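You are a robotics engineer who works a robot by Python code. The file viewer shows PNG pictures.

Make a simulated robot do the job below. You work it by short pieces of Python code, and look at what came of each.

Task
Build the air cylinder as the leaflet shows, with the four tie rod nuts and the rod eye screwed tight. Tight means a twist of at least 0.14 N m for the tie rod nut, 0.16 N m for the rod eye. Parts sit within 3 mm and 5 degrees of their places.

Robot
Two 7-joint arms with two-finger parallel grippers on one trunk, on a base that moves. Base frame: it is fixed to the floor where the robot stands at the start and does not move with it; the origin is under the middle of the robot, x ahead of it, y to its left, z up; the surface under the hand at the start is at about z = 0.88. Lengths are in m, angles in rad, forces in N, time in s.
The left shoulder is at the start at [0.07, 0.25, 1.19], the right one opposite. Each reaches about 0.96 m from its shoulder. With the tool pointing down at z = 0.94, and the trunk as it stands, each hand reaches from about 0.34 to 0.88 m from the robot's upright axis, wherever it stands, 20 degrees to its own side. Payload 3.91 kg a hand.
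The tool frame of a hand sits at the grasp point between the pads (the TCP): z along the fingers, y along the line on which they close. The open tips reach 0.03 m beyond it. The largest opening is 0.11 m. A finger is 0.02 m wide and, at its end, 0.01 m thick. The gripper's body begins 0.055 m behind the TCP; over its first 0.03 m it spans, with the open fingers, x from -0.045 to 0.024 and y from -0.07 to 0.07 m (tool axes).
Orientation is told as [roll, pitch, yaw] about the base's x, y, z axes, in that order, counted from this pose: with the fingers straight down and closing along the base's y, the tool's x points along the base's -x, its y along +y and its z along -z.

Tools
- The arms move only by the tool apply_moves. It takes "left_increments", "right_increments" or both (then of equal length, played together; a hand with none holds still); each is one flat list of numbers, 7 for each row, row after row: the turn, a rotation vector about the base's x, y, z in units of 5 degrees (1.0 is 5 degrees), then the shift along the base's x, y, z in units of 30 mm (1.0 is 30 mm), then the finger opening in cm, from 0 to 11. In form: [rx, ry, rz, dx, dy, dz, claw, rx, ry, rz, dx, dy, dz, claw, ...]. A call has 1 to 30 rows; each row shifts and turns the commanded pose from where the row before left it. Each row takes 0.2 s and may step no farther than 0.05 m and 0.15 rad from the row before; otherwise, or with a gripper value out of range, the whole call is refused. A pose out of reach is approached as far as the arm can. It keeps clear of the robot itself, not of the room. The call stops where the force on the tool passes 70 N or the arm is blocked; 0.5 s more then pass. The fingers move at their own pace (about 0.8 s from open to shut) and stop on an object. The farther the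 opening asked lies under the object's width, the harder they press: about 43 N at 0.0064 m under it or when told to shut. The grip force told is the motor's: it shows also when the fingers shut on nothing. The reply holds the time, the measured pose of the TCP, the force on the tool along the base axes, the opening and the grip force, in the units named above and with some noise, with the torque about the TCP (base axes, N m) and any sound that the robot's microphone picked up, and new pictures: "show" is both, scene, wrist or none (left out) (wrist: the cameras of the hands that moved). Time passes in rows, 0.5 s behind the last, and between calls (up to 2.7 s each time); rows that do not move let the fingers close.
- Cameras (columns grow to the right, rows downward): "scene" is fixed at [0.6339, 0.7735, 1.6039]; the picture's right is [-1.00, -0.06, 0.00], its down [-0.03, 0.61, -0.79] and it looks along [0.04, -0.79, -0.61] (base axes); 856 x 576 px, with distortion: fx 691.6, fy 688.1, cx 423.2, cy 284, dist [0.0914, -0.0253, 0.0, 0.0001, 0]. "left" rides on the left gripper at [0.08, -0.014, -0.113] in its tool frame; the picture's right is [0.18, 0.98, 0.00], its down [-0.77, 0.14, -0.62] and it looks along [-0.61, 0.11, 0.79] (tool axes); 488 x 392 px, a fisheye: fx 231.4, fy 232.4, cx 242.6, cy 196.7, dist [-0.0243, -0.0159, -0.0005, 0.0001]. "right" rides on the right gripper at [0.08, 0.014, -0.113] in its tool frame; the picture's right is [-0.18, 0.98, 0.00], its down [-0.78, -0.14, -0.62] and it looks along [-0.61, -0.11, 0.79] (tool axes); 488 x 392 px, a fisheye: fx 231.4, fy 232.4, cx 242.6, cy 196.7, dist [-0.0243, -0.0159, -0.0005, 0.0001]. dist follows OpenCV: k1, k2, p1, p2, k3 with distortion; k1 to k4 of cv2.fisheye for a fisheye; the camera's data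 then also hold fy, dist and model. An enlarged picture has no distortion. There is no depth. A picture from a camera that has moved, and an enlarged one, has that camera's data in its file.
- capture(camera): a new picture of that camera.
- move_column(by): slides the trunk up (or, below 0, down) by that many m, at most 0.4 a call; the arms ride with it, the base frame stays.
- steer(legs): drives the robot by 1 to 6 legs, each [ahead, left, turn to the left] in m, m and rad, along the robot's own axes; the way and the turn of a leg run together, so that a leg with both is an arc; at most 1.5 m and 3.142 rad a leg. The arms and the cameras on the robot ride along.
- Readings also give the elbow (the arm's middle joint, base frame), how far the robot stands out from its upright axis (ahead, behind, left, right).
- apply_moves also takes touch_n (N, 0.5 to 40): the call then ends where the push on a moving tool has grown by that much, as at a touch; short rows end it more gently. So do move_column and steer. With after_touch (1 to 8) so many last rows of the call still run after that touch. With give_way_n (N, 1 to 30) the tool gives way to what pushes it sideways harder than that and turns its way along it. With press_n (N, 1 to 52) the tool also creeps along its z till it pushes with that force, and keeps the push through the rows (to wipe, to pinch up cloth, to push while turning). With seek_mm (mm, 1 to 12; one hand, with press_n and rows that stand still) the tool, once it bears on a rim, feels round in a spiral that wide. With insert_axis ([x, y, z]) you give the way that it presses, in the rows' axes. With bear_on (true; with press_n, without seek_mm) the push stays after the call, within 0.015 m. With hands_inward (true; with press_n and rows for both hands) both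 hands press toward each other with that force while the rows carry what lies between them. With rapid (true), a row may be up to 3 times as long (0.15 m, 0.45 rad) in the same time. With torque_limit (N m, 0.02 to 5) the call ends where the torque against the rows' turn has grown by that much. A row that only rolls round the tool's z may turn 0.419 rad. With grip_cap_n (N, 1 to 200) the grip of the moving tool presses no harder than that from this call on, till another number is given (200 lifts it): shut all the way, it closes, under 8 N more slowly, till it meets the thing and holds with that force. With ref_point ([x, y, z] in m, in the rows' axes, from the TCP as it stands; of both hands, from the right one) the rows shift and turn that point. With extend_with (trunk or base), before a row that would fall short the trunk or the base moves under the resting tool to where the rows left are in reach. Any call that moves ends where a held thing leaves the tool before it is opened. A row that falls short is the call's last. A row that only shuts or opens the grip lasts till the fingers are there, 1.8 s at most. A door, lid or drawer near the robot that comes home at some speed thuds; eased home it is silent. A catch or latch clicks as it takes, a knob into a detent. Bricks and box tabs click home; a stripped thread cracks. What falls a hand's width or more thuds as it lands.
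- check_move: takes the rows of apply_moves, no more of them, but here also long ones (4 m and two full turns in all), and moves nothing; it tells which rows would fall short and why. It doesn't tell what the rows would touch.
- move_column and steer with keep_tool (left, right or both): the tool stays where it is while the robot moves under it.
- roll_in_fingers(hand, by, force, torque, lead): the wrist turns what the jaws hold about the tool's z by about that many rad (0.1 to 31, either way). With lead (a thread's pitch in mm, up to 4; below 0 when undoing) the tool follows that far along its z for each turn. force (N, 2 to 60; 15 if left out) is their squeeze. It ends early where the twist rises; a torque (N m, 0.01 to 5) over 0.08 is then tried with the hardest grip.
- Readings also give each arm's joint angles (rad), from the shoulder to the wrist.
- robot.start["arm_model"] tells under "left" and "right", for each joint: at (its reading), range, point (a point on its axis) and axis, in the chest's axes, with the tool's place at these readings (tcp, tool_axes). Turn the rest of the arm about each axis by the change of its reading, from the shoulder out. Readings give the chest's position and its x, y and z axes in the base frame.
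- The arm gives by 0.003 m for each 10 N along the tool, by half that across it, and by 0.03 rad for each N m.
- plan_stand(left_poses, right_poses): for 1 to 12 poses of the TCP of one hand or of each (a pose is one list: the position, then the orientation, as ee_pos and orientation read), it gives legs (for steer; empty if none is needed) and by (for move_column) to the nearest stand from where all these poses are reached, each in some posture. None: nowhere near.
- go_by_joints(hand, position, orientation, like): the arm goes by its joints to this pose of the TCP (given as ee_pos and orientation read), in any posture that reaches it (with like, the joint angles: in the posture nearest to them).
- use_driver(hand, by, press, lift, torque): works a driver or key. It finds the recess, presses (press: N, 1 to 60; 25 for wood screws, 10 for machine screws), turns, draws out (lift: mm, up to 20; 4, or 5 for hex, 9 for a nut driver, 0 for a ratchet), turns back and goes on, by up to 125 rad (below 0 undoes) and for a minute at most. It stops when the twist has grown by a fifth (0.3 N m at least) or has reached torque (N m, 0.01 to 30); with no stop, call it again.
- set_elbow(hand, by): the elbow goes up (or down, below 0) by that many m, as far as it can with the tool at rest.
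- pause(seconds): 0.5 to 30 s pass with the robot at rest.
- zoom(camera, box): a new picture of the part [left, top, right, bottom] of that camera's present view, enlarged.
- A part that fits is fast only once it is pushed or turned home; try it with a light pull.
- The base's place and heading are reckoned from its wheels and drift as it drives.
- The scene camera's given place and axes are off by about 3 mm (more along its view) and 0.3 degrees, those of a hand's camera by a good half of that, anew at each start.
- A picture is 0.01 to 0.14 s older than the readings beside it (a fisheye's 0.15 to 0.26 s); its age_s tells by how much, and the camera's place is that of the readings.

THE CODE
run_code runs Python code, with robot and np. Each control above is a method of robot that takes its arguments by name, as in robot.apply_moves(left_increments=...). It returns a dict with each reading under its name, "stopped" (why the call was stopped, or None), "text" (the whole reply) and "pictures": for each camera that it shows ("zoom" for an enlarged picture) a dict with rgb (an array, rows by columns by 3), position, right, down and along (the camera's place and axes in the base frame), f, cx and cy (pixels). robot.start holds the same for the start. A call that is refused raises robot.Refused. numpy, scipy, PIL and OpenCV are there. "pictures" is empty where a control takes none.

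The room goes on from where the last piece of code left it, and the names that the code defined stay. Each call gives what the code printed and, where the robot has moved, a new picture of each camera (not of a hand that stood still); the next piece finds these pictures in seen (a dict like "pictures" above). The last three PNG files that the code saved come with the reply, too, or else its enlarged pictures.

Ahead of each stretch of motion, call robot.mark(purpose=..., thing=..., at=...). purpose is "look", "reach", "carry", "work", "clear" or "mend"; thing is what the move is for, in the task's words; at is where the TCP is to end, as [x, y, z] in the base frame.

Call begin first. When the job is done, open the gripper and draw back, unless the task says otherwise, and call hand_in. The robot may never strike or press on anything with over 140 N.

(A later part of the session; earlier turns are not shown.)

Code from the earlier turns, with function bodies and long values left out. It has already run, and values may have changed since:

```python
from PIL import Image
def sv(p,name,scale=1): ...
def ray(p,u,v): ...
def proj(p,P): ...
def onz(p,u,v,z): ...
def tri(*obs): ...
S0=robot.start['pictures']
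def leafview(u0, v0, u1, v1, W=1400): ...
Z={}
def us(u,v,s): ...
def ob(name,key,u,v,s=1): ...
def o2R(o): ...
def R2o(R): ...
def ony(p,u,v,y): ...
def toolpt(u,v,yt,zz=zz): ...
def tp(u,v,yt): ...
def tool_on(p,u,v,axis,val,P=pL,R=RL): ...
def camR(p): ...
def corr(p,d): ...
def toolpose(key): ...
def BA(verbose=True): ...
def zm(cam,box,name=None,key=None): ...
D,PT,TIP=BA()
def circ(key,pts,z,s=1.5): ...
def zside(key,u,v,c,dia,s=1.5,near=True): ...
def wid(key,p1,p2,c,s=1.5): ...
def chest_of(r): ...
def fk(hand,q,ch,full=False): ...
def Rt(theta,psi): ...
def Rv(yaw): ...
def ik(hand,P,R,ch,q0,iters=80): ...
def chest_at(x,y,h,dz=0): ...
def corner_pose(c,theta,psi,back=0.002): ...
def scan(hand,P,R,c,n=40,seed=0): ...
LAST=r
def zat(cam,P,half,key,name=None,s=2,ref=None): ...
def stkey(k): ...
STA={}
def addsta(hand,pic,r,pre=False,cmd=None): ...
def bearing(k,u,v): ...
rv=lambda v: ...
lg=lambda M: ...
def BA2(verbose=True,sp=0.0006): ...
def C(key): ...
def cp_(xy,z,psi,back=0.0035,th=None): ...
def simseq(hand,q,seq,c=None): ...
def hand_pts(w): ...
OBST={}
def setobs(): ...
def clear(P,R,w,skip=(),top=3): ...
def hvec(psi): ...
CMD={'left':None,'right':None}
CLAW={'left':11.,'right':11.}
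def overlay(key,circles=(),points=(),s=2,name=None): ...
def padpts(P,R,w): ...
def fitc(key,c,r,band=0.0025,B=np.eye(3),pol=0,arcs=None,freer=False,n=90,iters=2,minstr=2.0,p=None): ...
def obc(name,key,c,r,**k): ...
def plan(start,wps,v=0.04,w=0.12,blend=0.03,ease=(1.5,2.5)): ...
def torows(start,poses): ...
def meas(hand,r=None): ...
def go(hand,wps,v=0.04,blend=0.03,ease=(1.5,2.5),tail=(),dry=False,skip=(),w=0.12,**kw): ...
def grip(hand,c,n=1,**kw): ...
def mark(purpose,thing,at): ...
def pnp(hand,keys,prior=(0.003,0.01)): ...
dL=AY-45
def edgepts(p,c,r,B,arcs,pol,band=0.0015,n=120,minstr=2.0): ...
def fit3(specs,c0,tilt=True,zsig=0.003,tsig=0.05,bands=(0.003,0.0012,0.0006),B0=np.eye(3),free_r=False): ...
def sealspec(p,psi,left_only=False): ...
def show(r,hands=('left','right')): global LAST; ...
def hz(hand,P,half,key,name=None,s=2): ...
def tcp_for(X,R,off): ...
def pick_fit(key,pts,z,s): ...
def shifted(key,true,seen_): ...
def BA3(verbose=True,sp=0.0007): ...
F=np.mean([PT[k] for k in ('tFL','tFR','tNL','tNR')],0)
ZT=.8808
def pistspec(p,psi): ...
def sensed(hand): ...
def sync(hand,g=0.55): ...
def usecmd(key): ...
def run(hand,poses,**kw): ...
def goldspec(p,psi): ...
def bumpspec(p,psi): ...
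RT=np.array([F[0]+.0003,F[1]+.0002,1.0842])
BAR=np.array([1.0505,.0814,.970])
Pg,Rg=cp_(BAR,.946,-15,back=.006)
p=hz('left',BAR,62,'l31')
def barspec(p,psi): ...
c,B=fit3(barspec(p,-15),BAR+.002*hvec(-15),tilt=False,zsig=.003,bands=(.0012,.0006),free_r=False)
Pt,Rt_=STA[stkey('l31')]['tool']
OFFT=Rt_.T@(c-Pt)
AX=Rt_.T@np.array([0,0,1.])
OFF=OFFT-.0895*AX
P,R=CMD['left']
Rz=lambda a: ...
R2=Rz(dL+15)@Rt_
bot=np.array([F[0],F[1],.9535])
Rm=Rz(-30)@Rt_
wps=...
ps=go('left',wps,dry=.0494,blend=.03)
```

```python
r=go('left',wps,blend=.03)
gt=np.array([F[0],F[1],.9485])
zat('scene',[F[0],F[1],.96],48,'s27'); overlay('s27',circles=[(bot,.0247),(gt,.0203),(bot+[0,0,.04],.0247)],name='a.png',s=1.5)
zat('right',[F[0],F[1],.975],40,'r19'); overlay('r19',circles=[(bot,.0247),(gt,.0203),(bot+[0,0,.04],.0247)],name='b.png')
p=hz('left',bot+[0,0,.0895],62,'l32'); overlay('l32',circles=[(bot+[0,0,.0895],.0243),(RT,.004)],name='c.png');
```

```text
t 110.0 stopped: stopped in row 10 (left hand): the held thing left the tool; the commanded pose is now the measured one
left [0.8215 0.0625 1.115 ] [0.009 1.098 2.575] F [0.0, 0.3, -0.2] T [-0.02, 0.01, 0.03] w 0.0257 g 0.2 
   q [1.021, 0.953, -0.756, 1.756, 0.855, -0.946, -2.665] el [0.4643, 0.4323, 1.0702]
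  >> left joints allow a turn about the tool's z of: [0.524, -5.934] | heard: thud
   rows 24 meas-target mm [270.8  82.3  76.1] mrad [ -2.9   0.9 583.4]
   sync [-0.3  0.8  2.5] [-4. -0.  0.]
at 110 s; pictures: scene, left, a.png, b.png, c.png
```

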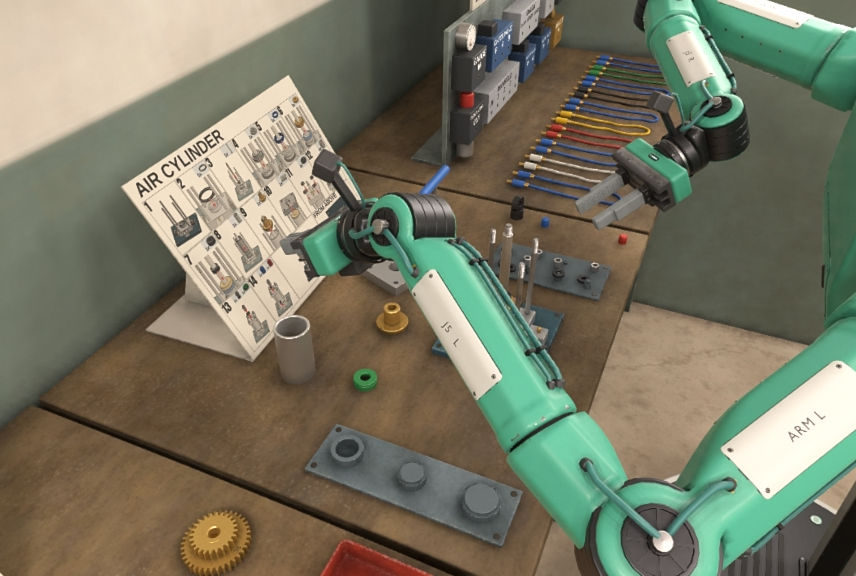

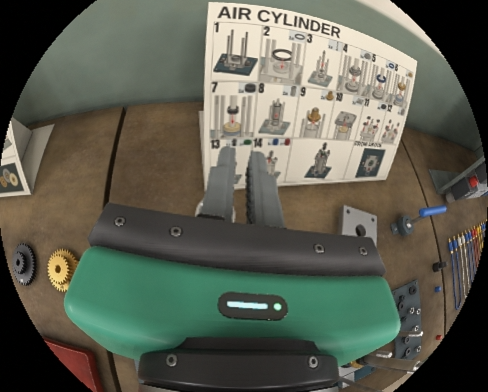

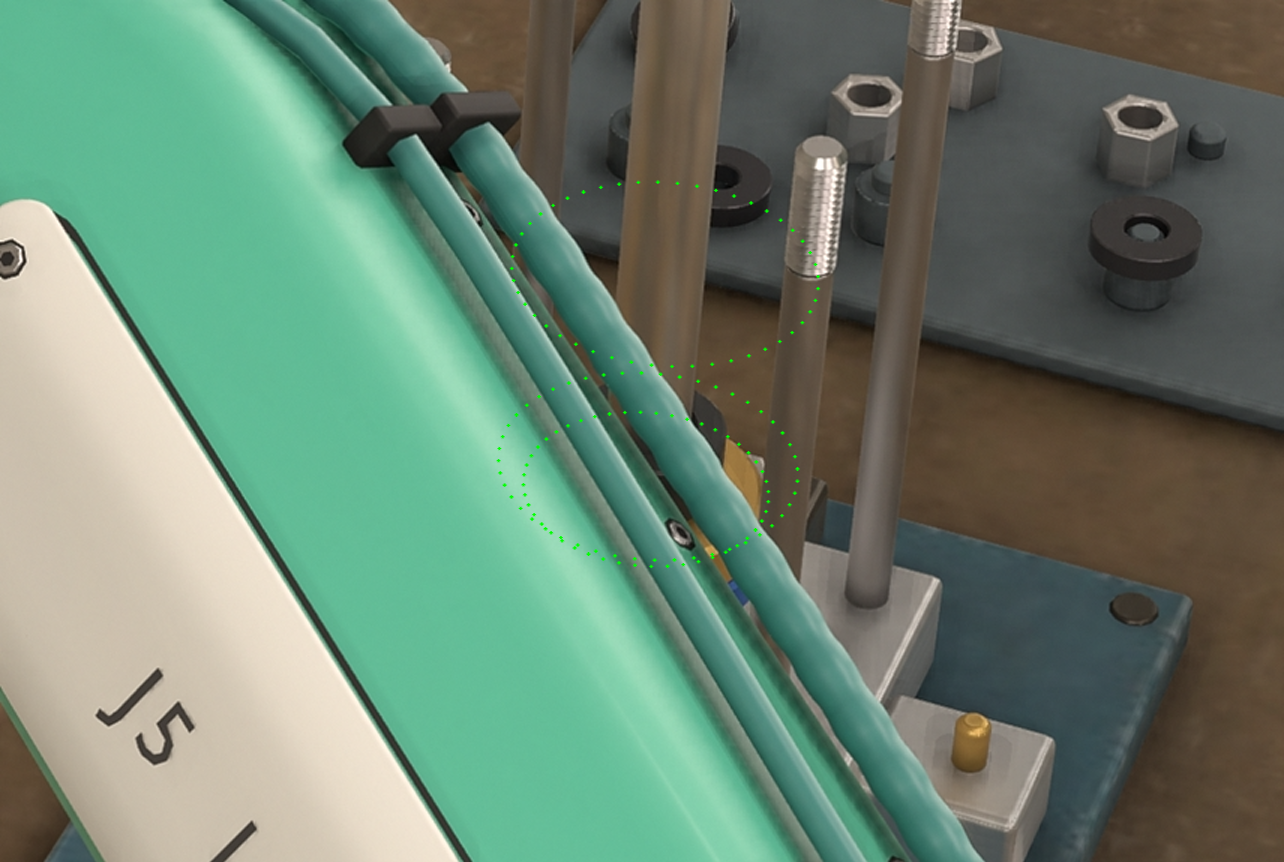

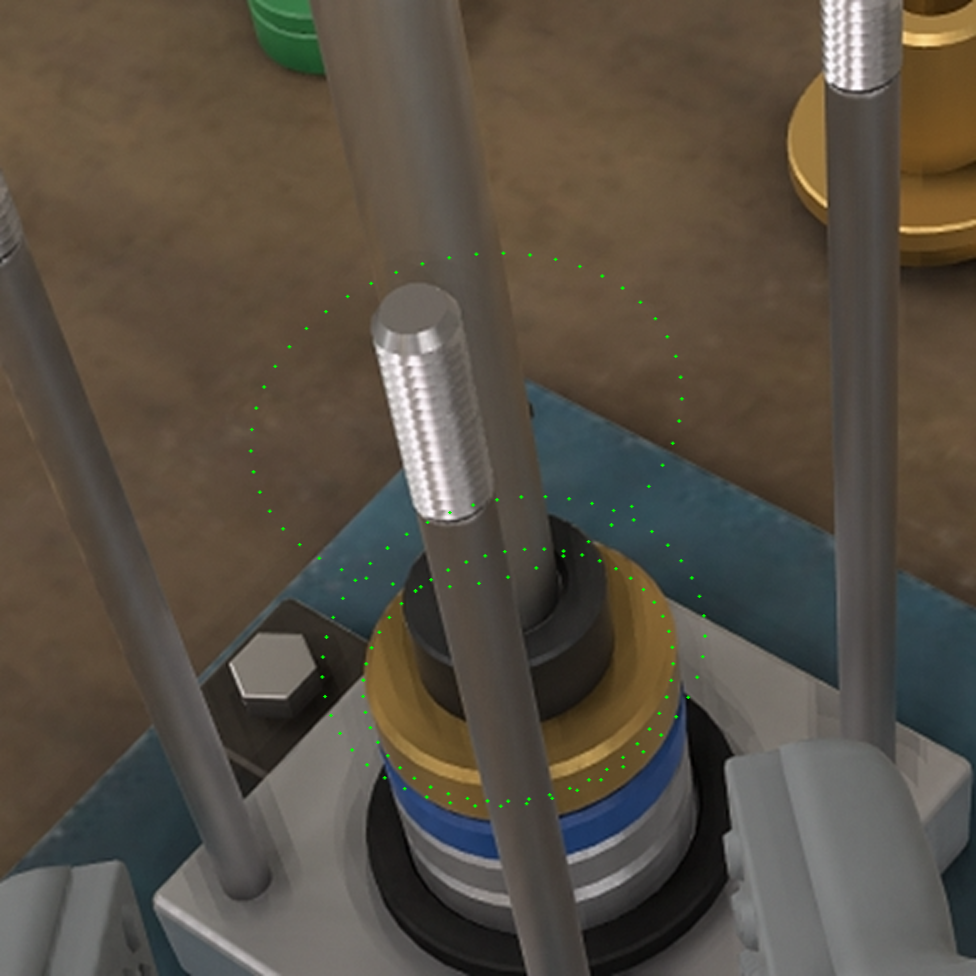

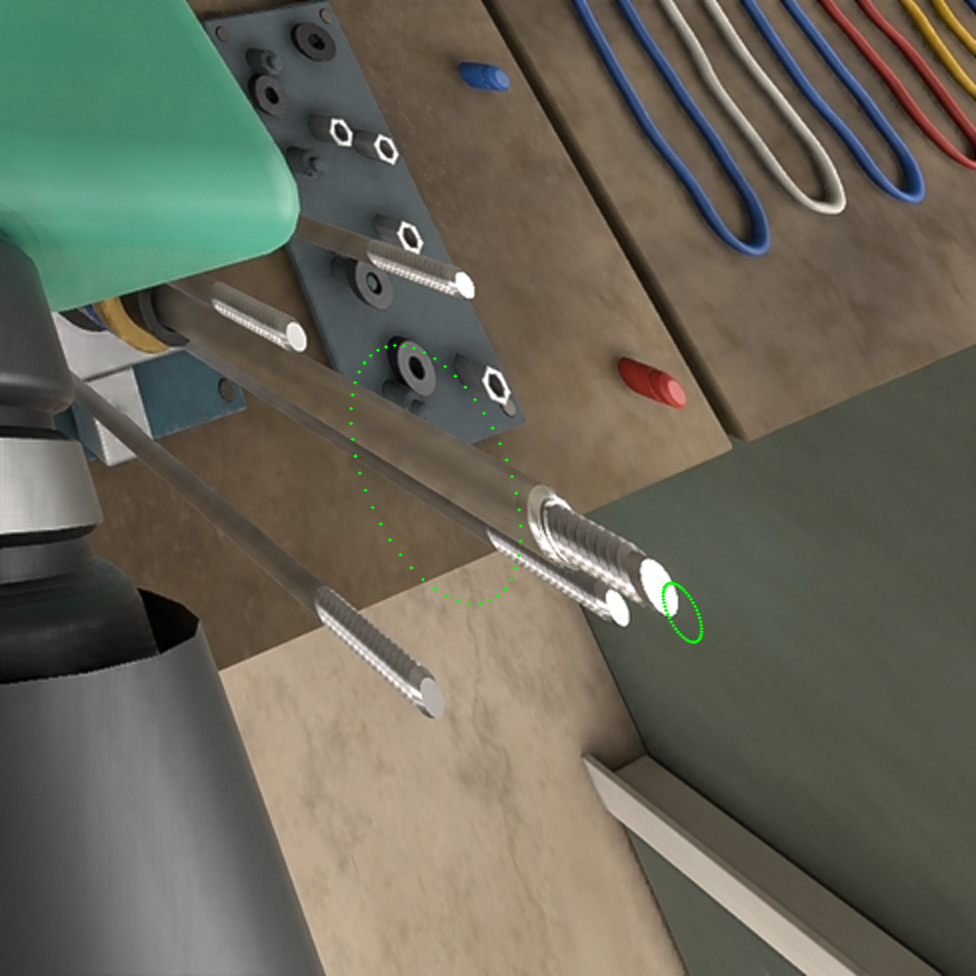

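```python
zm('scene',[225,300,385,408],None,'s28'); overlay('s28',points=[PT['green'],PT['bush']],name='a.png',s=1.5)
a=S0['scene']['rgb'].astype(float); b=robot.capture(camera='scene')['pictures']['scene']['rgb'].astype(float)
d=np.clip(np.abs(a-b).mean(2)*4,0,255).astype(np.uint8); Image.fromarray(d).save('b.png')
zm('right',[195,20,290,115],None,'r20'); overlay('r20',points=[PT['green'],PT['bush']],name='c.png');
```

```text
at 110 s; pictures: a.png, b.png, c.png
```

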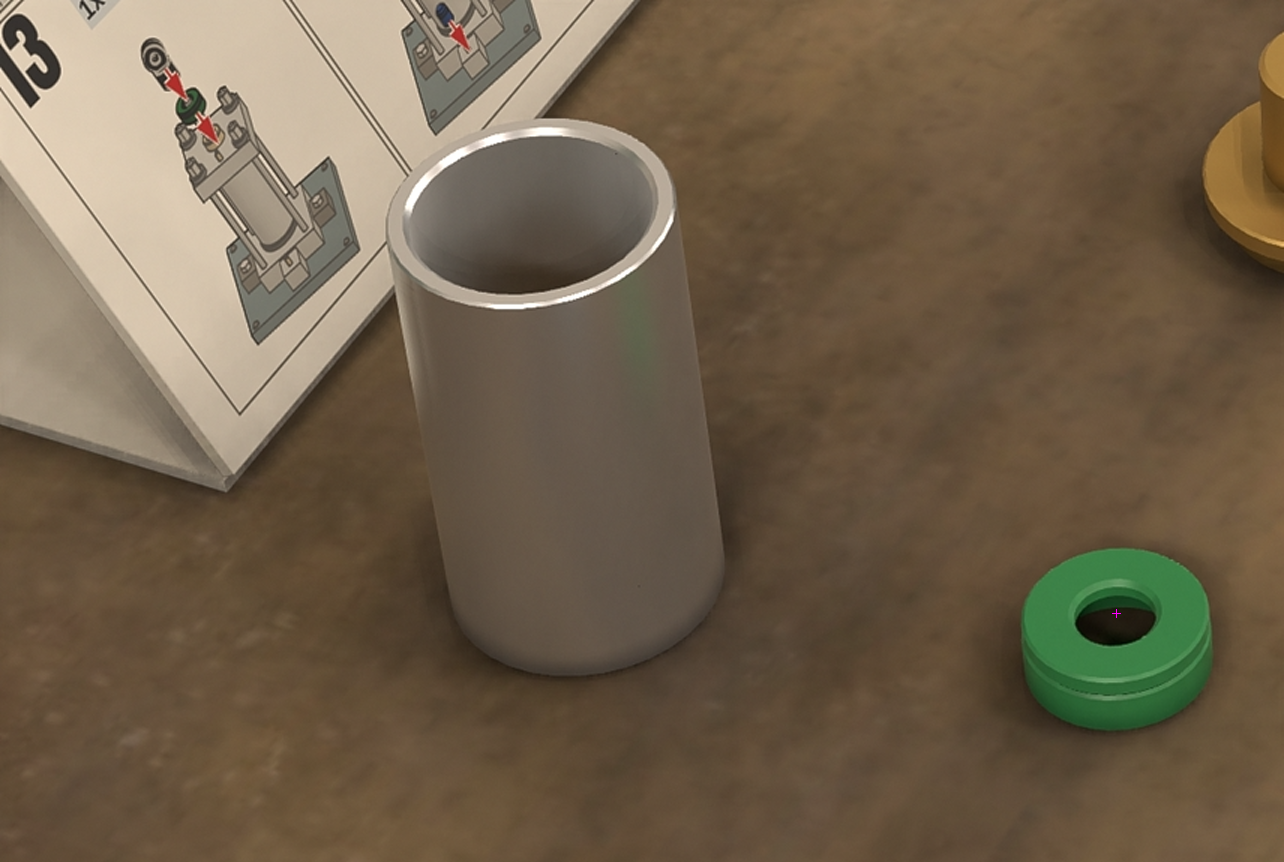

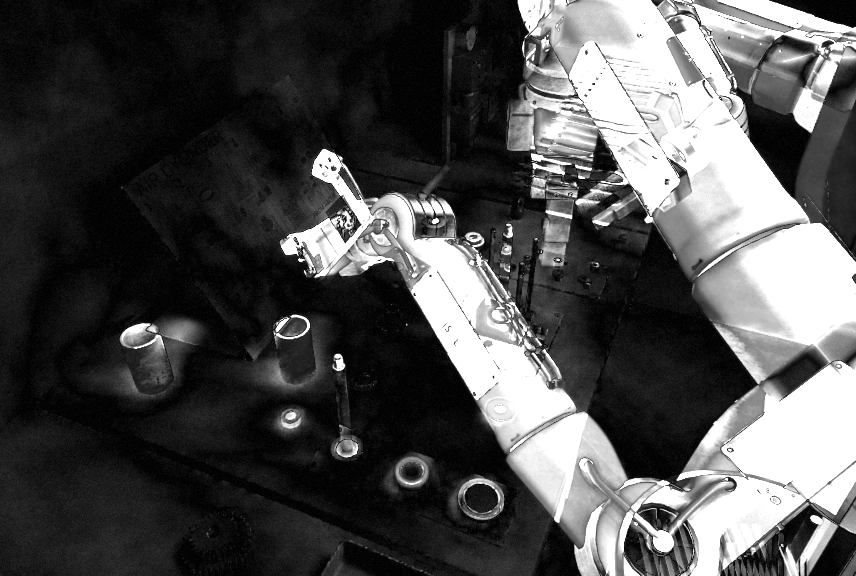

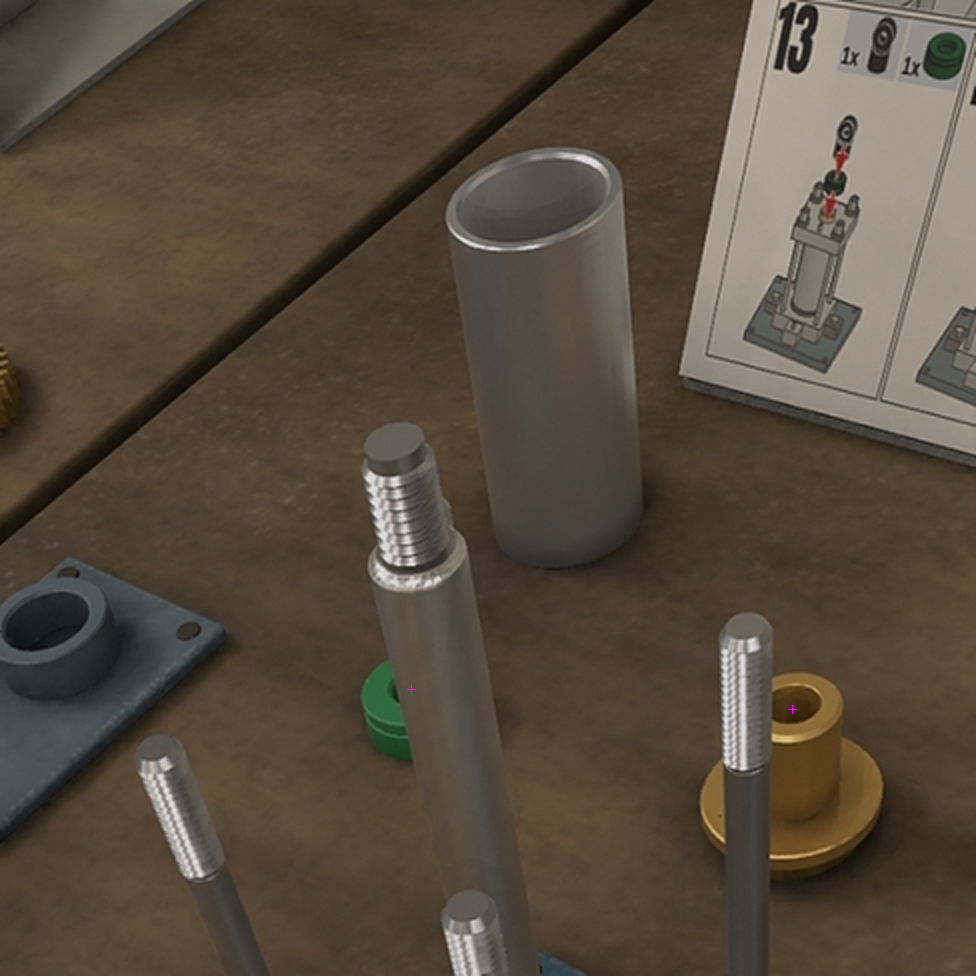

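```python
X=tri((C('s28'),*us(532,213,1.5)),(C('r20'),*us(535,198,2))); print(X)
c,d=circ('s28',[(456,615),(490,655),(570,676),(650,660),(700,620),(724,570)],ZT); print(c,d)
BAR=np.array([X[0][0],X[0][1],.970]); OBST['barrel']=(*BAR[:2],.0248,.970)
TB=75
Pg,Rg=cp_(BAR,.945,-30,back=.013,th=TB); print('axis in tool',Rg.T@(np.array([*BAR[:2],.958])-Pg)*1e3)
print('place',clear(*cp_(F,.981,dL,back=.013,th=TB),.054,('barrel','stack'),5))
P,R=CMD['left']
wps=[(Pg+[0,0,.07]-.012*hvec(-30),Rg,7.0,.025),(Pg,Rg,7.0,.018)]
CLAW['left']=2.0
ps=go('left',wps,dry=True); print([round(c,1) for _,_,c in ps])
simseq('left',np.array(LAST['left_joint angles']),[('g',(Pg,Rg)),('up',cp_(BAR,1.0,-30,.013,TB)),('mid',cp_([.67,.03],1.16,-48,.013,TB)),('hi',cp_(F,1.18,dL,.013,TB)),('lo',cp_(F,.981,dL,.013,TB))])
```

```text
(array([0.8533, 0.0543, 0.9688]), [np.float64(0.67), np.float64(0.67)])
[0.8527 0.056 ] 48.9
axis in tool [-0.4076  0.     14.2129]
place [(4.4, 'tips', 'tNR'), (4.7, 'tips', 'tFL'), (6.9, 'fing', 'tFL'), (6.9, 'fing', 'tNR'), (11.3, 'rail', 'tNL')]
rows 10 closest [((10.2, 'tips', 'barrel'), 7), ((10.2, 'tips', 'barrel'), 8), ((10.2, 'tips', 'barrel'), 9), ((11.0, 'tips', 'barrel'), 6)]
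every row is in reach
[np.float64(2.5), np.float64(3.7), np.float64(5.1), np.float64(6.2), np.float64(6.8), np.float64(7.0), np.float64(7.0), np.float64(7.0), np.float64(7.0), np.float64(7.0)]
g        [ 0.64  0.84 -0.67  1.63  0.33 -0.5  -2.44] [0.43 0.42 0.97] min|j6| 0.50 maxstep 0.10 err 0.0000
up       [ 0.73  0.89 -0.69  1.69  0.42 -0.59 -2.46] [0.44 0.42 1.  ] min|j6| 0.54 maxstep 0.05 err 0.0000
mid      [ 0.9   1.18 -0.67  2.21  0.9  -0.75 -2.53] [0.41 0.5  1.1 ] min|j6| 0.61 maxstep 0.07 err 0.0000
hi       [ 1.    1.11 -0.71  2.35  1.13 -0.75 -2.67] [0.44 0.48 1.1 ] min|j6| 0.74 maxstep 0.05 err 0.0000
lo       [ 0.49  1.1  -0.79  2.28  0.63 -0.4  -2.66] [0.38 0.5  1.02] min|j6| 0.40 maxstep 0.08 err 0.0000
at 110 s; pictures: scene
```

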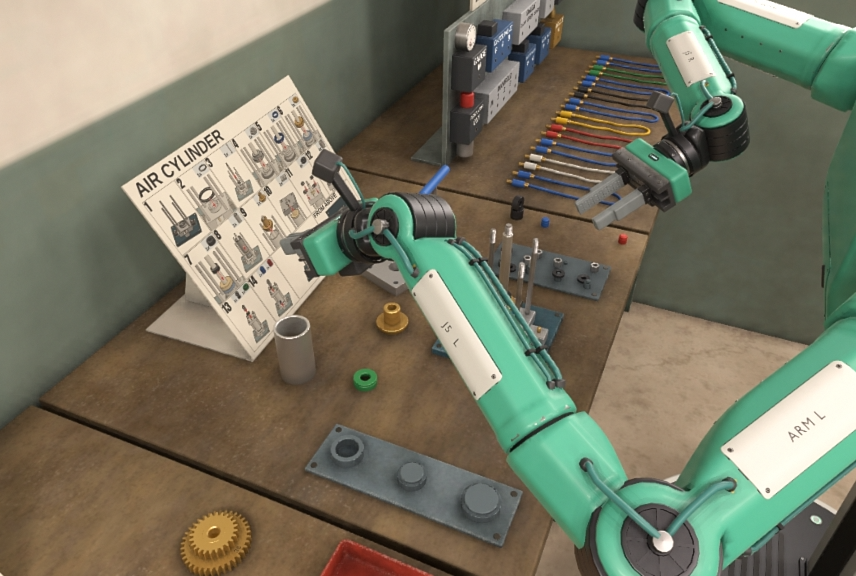

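```python
BAR=np.array([.853,.0555,.970])
Pg,Rg=cp_(BAR,.945,-30,back=.013,th=TB)
mark('mend','barrel (slipped from the fingers; grip it anew)',Pg)
r=go('left',[(Pg+[0,0,.07]-.012*hvec(-30),Rg,7.0,.025),(Pg,Rg,7.0,.018)])
p=hz('left',BAR,66,'l33'); c,B=fit3(barspec(p,-30),BAR,tilt=False,zsig=.001,bands=(.0025,.0012,.0006)); overlay('l33',circles=[(c,.0243),(c,.0219)],name='a.png')
Pt,Rt_=STA[stkey('l33')]['tool']; print(Rt_.T@(c-Pt)*1e3,Rg.T@(BAR-Pg)*1e3)
```

```text
t 113.5 stopped: None
left [0.8407 0.0619 0.9618] [0.003 1.312 2.622] F [-0.4, -0.1, 1.0] T [-0.02, -0.01, 0.0] w 0.0697 g 0.1 
   q [0.644, 0.848, -0.674, 1.644, 0.323, -0.508, -2.428] el [0.4213, 0.4217, 0.9747]
  >> left joints allow a turn about the tool's z of: [2.443, -3.84]
   rows 10 meas-target mm [-0.5 -0.4 -0.3] mrad [-2.2 -2.2  1.1]
   sync [-0.6 -0.4  0.9] [-2.1 -1.8  0.6]
fit3 centre [0.8531 0.0552 0.9704] shift [ 0.05 -0.26  0.42] axis lean deg [-0.  0.] dr -0.0 med res 0.123 n [33, 26, 33]
[11.181  -0.157  11.4603] [11.1835  0.     11.107 ]
at 114 s; pictures: scene, left, a.png
```

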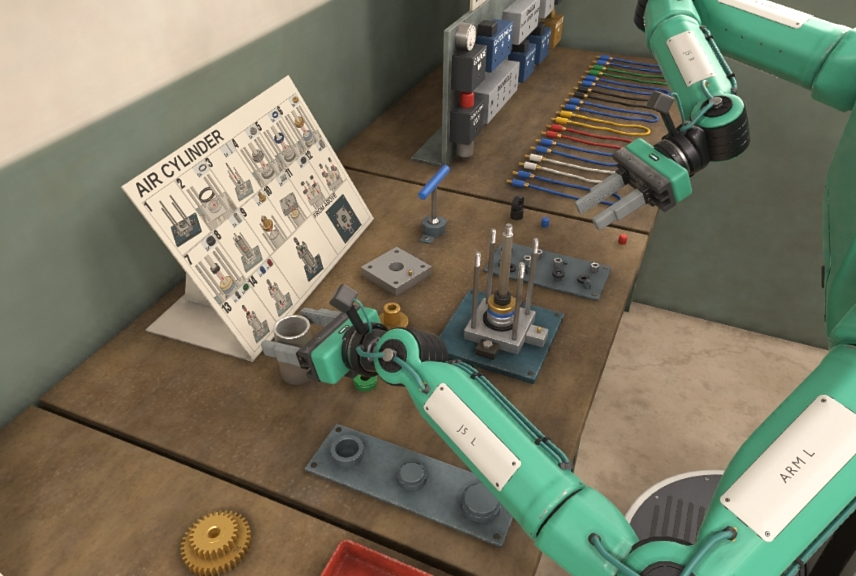

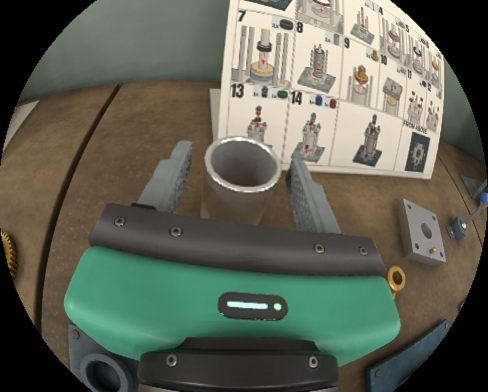

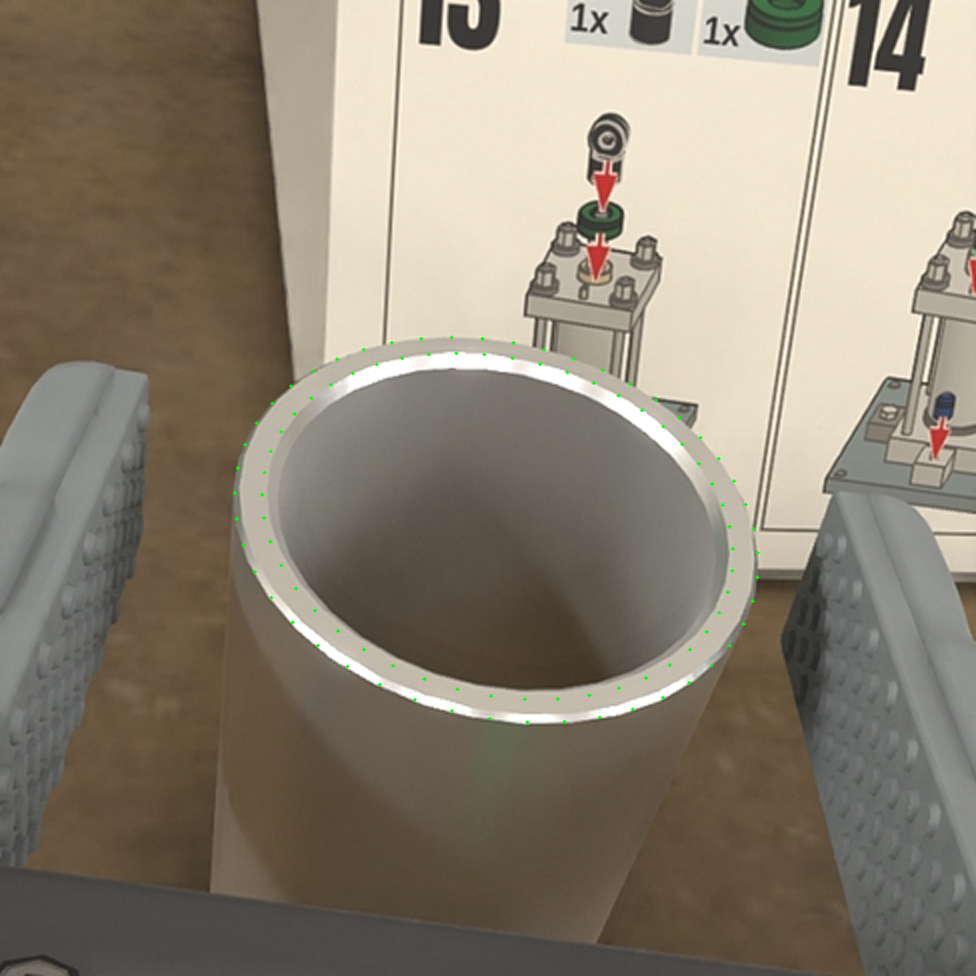

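```python
P,R=CMD['left']
r=run('left',[(P,R,6.0),(P,R,0)],grip_cap_n=200)
p=hz('left',BAR,66,'l34'); Pt,Rt_=STA[stkey('l34')]['tool']
def barspec(p,psi): return [(p,0,.0219,[(psi-50,psi+50)],-1),(p,0,.0219,[(psi+130,psi+230)],1)]
c,B=fit3(barspec(p,-30),c,tilt=False,zsig=.001,bands=(.0012,.0006)); OFFT=Rt_.T@(c-Pt); print(OFFT*1e3); AX=Rt_.T@np.array([0,0,1.]); Rgrip=Rt_
P,R=CMD['left']
r=go('left',[(P+[0,0,.02],R,0)],v=.008,tail=[0,0,0])
P,R=CMD['left']; p=hz('left',P+R@OFFT,66,'l35'); c2,B=fit3(barspec(p,-30),P+R@OFFT,tilt=False,zsig=.001,bands=(.0012,.0006)); print(R.T@(c2-P)*1e3)
overlay('l35',circles=[(P+R@OFFT,.0243),(P+R@OFFT,.0219)],name='a.png');
```

```text
t 114.8 stopped: None
left [0.841  0.0619 0.9621] [-0.01   1.312  2.61 ] F [-0.8, 1.7, 1.0] T [0.07, -0.04, 0.05] w 0.0494 g 43.2 
   q [0.648, 0.848, -0.675, 1.642, 0.323, -0.51, -2.429] el [0.4228, 0.42, 0.9752]
  >> left joints allow a turn about the tool's z of: [2.443, -3.84]
   rows 2 meas-target mm [ 0.1 -0.2 -0.5] mrad [ 1.9 -2.9  1.3]
   sync [ 0.2 -0.3  0.8] [ 1.5 -1.2  2. ]
fit3 centre [0.855  0.0539 0.9686] shift [ 1.98 -1.35 -1.81] axis lean deg [-0.  0.] dr -0.0 med res 0.067 n [33, 33]
[ 9.6062 -0.0433 14.2055]
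t 116.5 stopped: None
left [0.8433 0.0609 0.9823] [0.002 1.308 2.62 ] F [0.4, 0.4, -4.7] T [-0.02, 0.06, -0.02] w 0.0494 g 43.4 
   q [0.686, 0.867, -0.691, 1.663, 0.361, -0.541, -2.433] el [0.4252, 0.4179, 0.9895]
  >> left joints allow a turn about the tool's z of: [2.269, -4.014]
   rows 8 meas-target mm [ 2.3 -1.  -0.7] mrad [ 0.4  2.8 -1.4]
fit3 centre [0.855  0.0539 0.9886] shift [-0.04  0.01  0.02] axis lean deg [-0.  0.] dr -0.0 med res 0.071 n [33, 33]
[ 9.6169 -0.0344 14.1619]
at 117 s; pictures: scene, left, a.png
```

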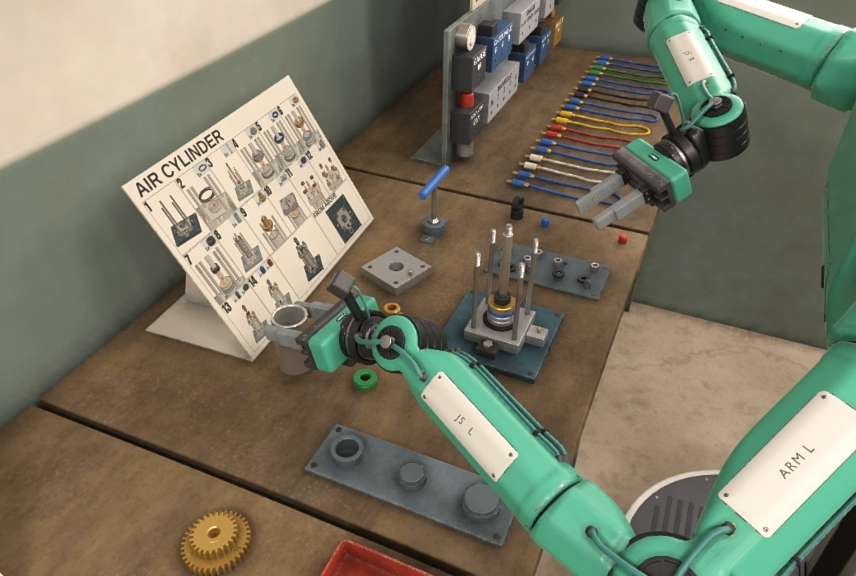

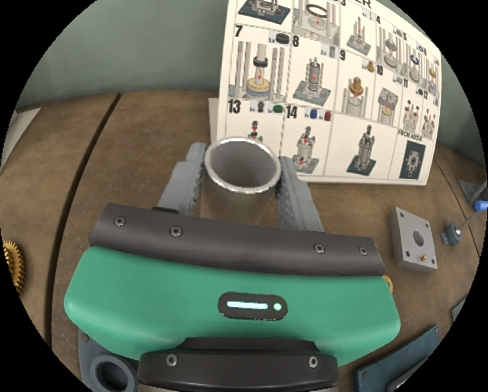

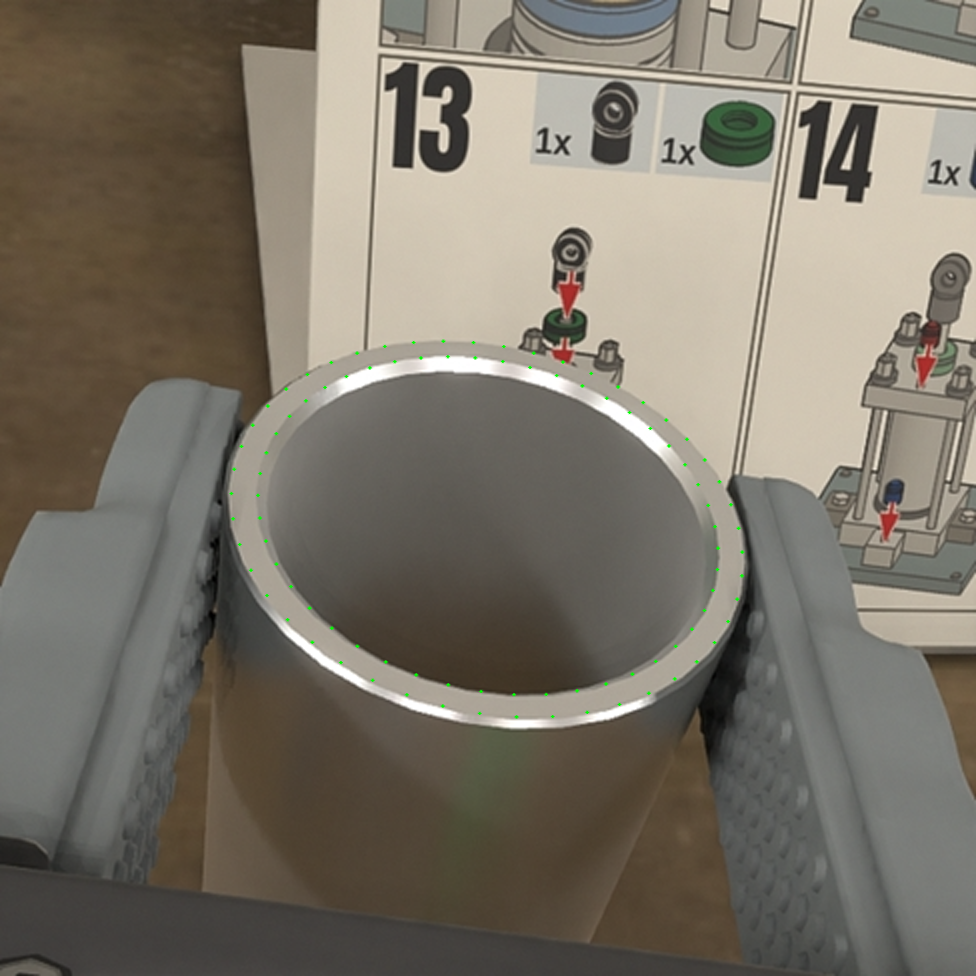

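```python
OFFT=np.array([.0108,0,.0122]); OFF=OFFT-.0892*AX
OBST.pop('barrel')
P,R=CMD['left']; R2=Rz(dL+30)@Rgrip; Rm=Rz(-18)@Rgrip
mark('carry','barrel',tcp_for([F[0],F[1],.9165],R2,OFF))
wps=[(tcp_for([.80,.055,.95],R,OFF),R,0,.022),(tcp_for([.665,.02,1.10],Rm,OFF),Rm,0,.028),(tcp_for([F[0],F[1],1.114],R2,OFF),R2,0,.026),(tcp_for([F[0],F[1],1.07],R2,OFF),R2,0,.018),(tcp_for(bot,R2,OFF),R2,0,.02)]
ps=go('left',wps,dry=.0494,blend=.028,ease=(2.5,2.5)); print([np.round(p_+R_@OFF,3).tolist() for p_,R_,c in ps[9:19]])
r=go('left',wps,blend=.028,ease=(2.5,2.5))
zat('scene',[F[0],F[1],.96],48,'s27'); overlay('s27',circles=[(bot,.0247),(gt,.0203),(bot+[0,0,.04],.0247)],name='a.png',s=1.5)
zat('right',[F[0],F[1],.975],40,'r19'); overlay('r19',circles=[(bot,.0247),(gt,.0203),(bot+[0,0,.04],.0247)],name='b.png')
p=hz('left',bot+[0,0,.0895],62,'l32'); overlay('l32',circles=[(bot+[0,0,.0892],.0243),(RT,.004)],name='c.png');
```

```text
rows 26 closest [((6.7, 'tips', 'tNR'), 24), ((6.7, 'tips', 'tNR'), 25), ((6.8, 'tips', 'tNR'), 23), ((8.4, 'tips', 'tNR'), 22)]
every row is in reach
[[0.703, 0.03, 1.058], [0.685, 0.025, 1.078], [0.665, 0.018, 1.095], [0.643, 0.008, 1.103], [0.62, -0.005, 1.106], [0.597, -0.017, 1.109], [0.575, -0.029, 1.111], [0.56, -0.038, 1.1], [0.559, -0.038, 1.082], [0.559, -0.038, 1.064]]
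t 119.8 stopped: stopped in row 15 (left hand): the held thing left the tool; the commanded pose is now the measured one
left [0.635  0.0198 1.1848] [0.006 1.311 2.253] F [-0.9, 0.8, 0.2] T [0.03, 0.01, -0.03] w 0.0 g 33.5 
   q [0.922, 1.134, -0.646, 2.251, 0.927, -0.806, -2.543] el [0.4217, 0.4896, 1.0881]
  >> left joints allow a turn about the tool's z of: [0.524, -5.934] | heard: thud
   rows 26 meas-target mm [ 82.1  44.6 149.4] mrad [ -1.4   1.6 263.8]
   sync [0.2 0.1 1.2] [-1.7  0.3  6.8]
at 120 s; pictures: scene, left, a.png, b.png, c.png
```

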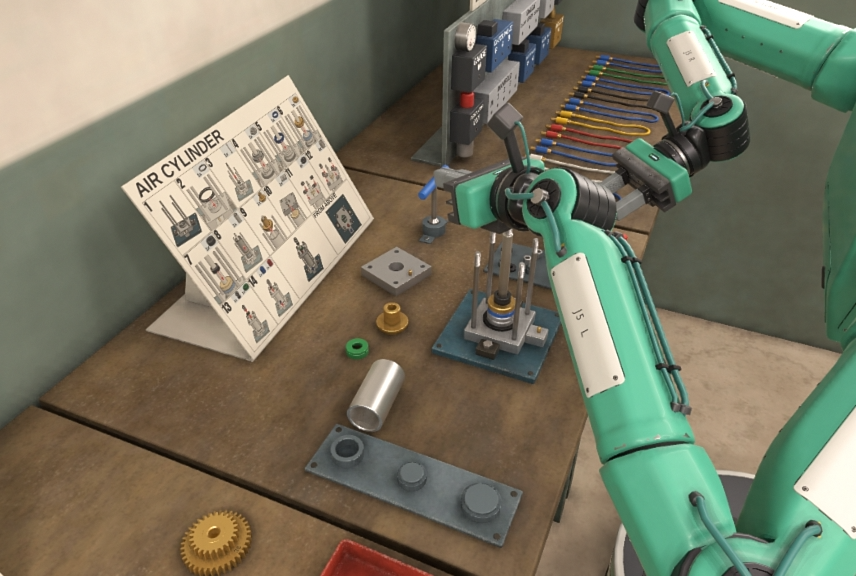

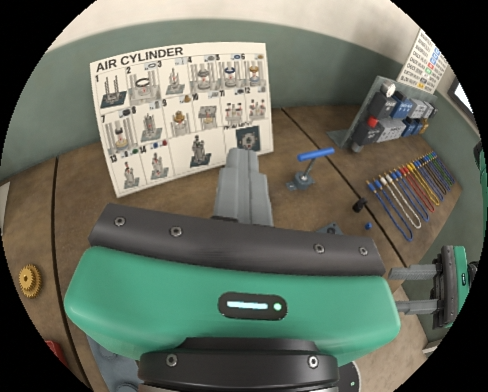

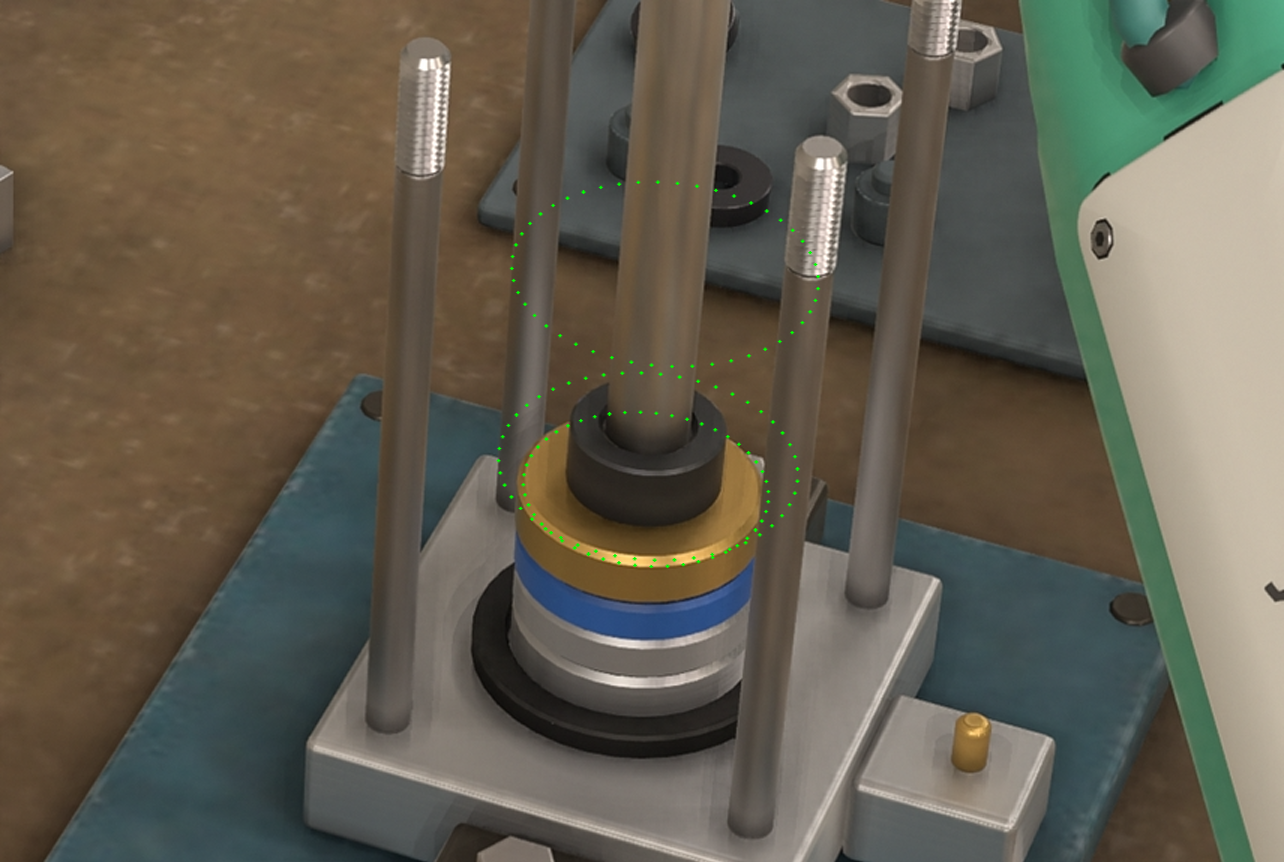

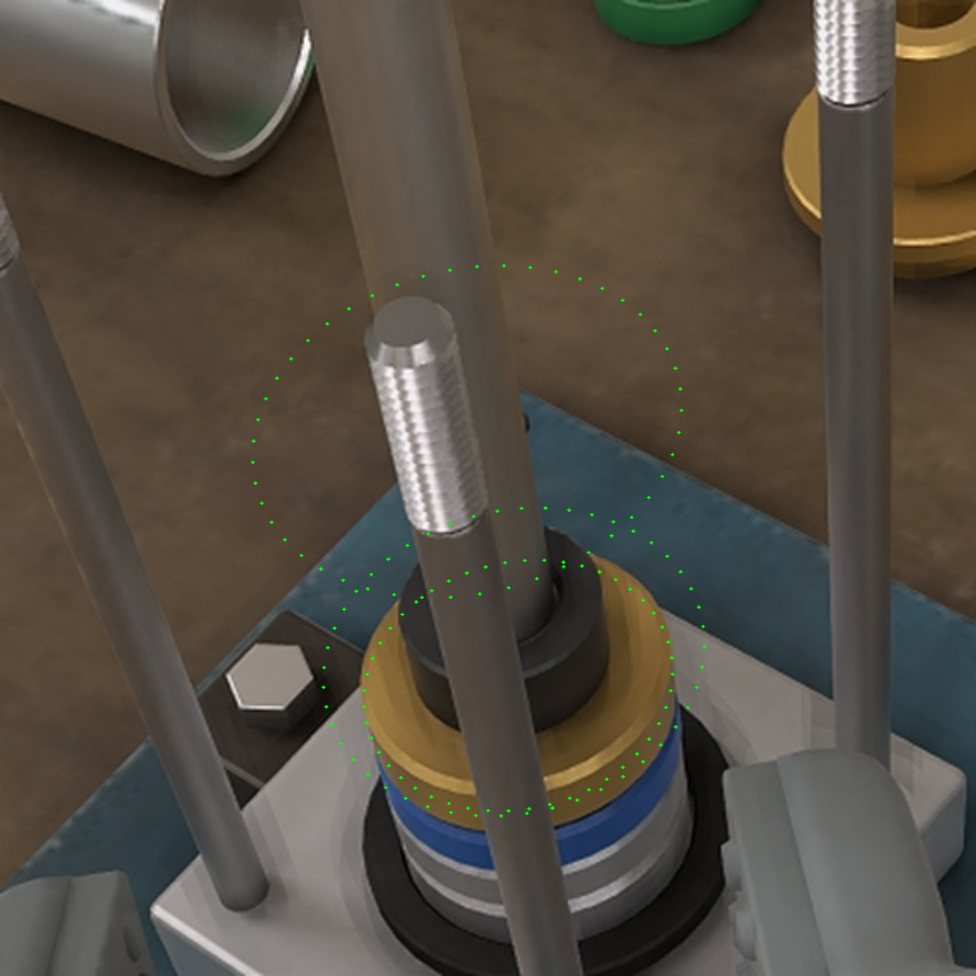

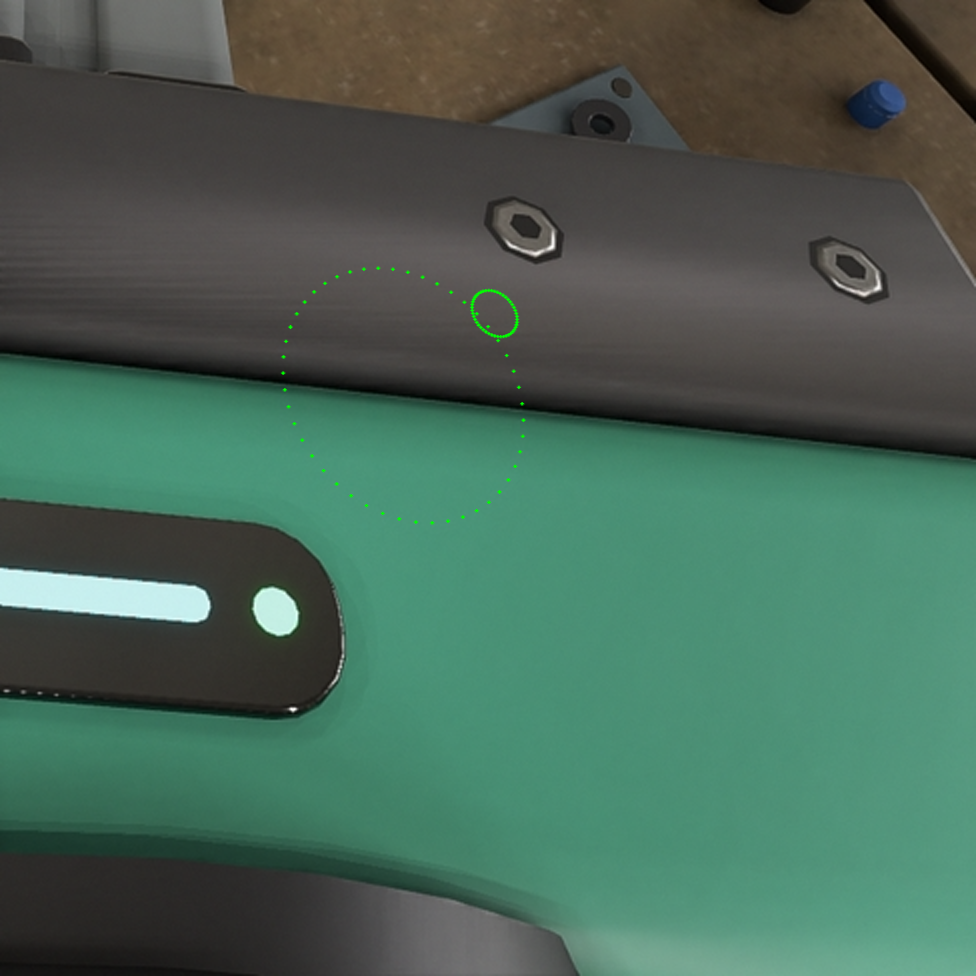

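```python
zm('scene',[305,335,448,440],None,'s29'); sv(Z['s29'],'a.png',1.5)
zm('right',[175,55,260,125],None,'r21'); sv(Z['r21'],'b.png',2)
zm('scene',[345,395,399,437],None,'s30'); sv(Z['s30'],'c.png',1.2)
print(LAST['text'])
```

```text
time_s: 119.8
left_ee_pos: [0.635, 0.0198, 1.1848]
left_orientation: [0.006, 1.311, 2.253]
left_ft_force: [-0.9, 0.8, 0.2]
left_torque: [0.03, 0.01, -0.03]
left_grip_width: 0.0
left_finger_force: 33.5
left_joint angles: [0.922, 1.134, -0.646, 2.251, 0.927, -0.806, -2.543]
left_elbow: [0.4217, 0.4896, 1.0881]
right_ee_pos: [0.4214, -0.0986, 1.0832]
right_orientation: [-0.002, 1.098, -2.733]
right_ft_force: [-0.3, 0.1, -0.1]
right_torque: [-0.01, 0.02, 0.03]
right_grip_width: 0.0364
right_finger_force: 0.1
right_joint angles: [1.73, 0.442, -1.754, 2.452, 0.436, -1.182, -1.557]
right_elbow: [0.2682, -0.5324, 1.2372]
left joints allow a turn about the tool's z of: [0.524, -5.934]
trunk travel left (down, up): [-0.619, 0.321]
robot x, y, heading: [-0.0009, 0.0013, -0.362]
stands out: [0.619, 0.29, 0.693, 0.477]
chest position: [0.0047, -0.0004, 1.1844]
chest axes: [[0.9357, -0.3527, -0.0035], [0.3527, 0.9357, -0.0015], [0.0038, 0.0001, 1.0]]
heard: thud
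stopped in row 15 (left hand): the held thing left the tool; the commanded pose is now the measured one
at 120 s; pictures: a.png, b.png, c.png
```

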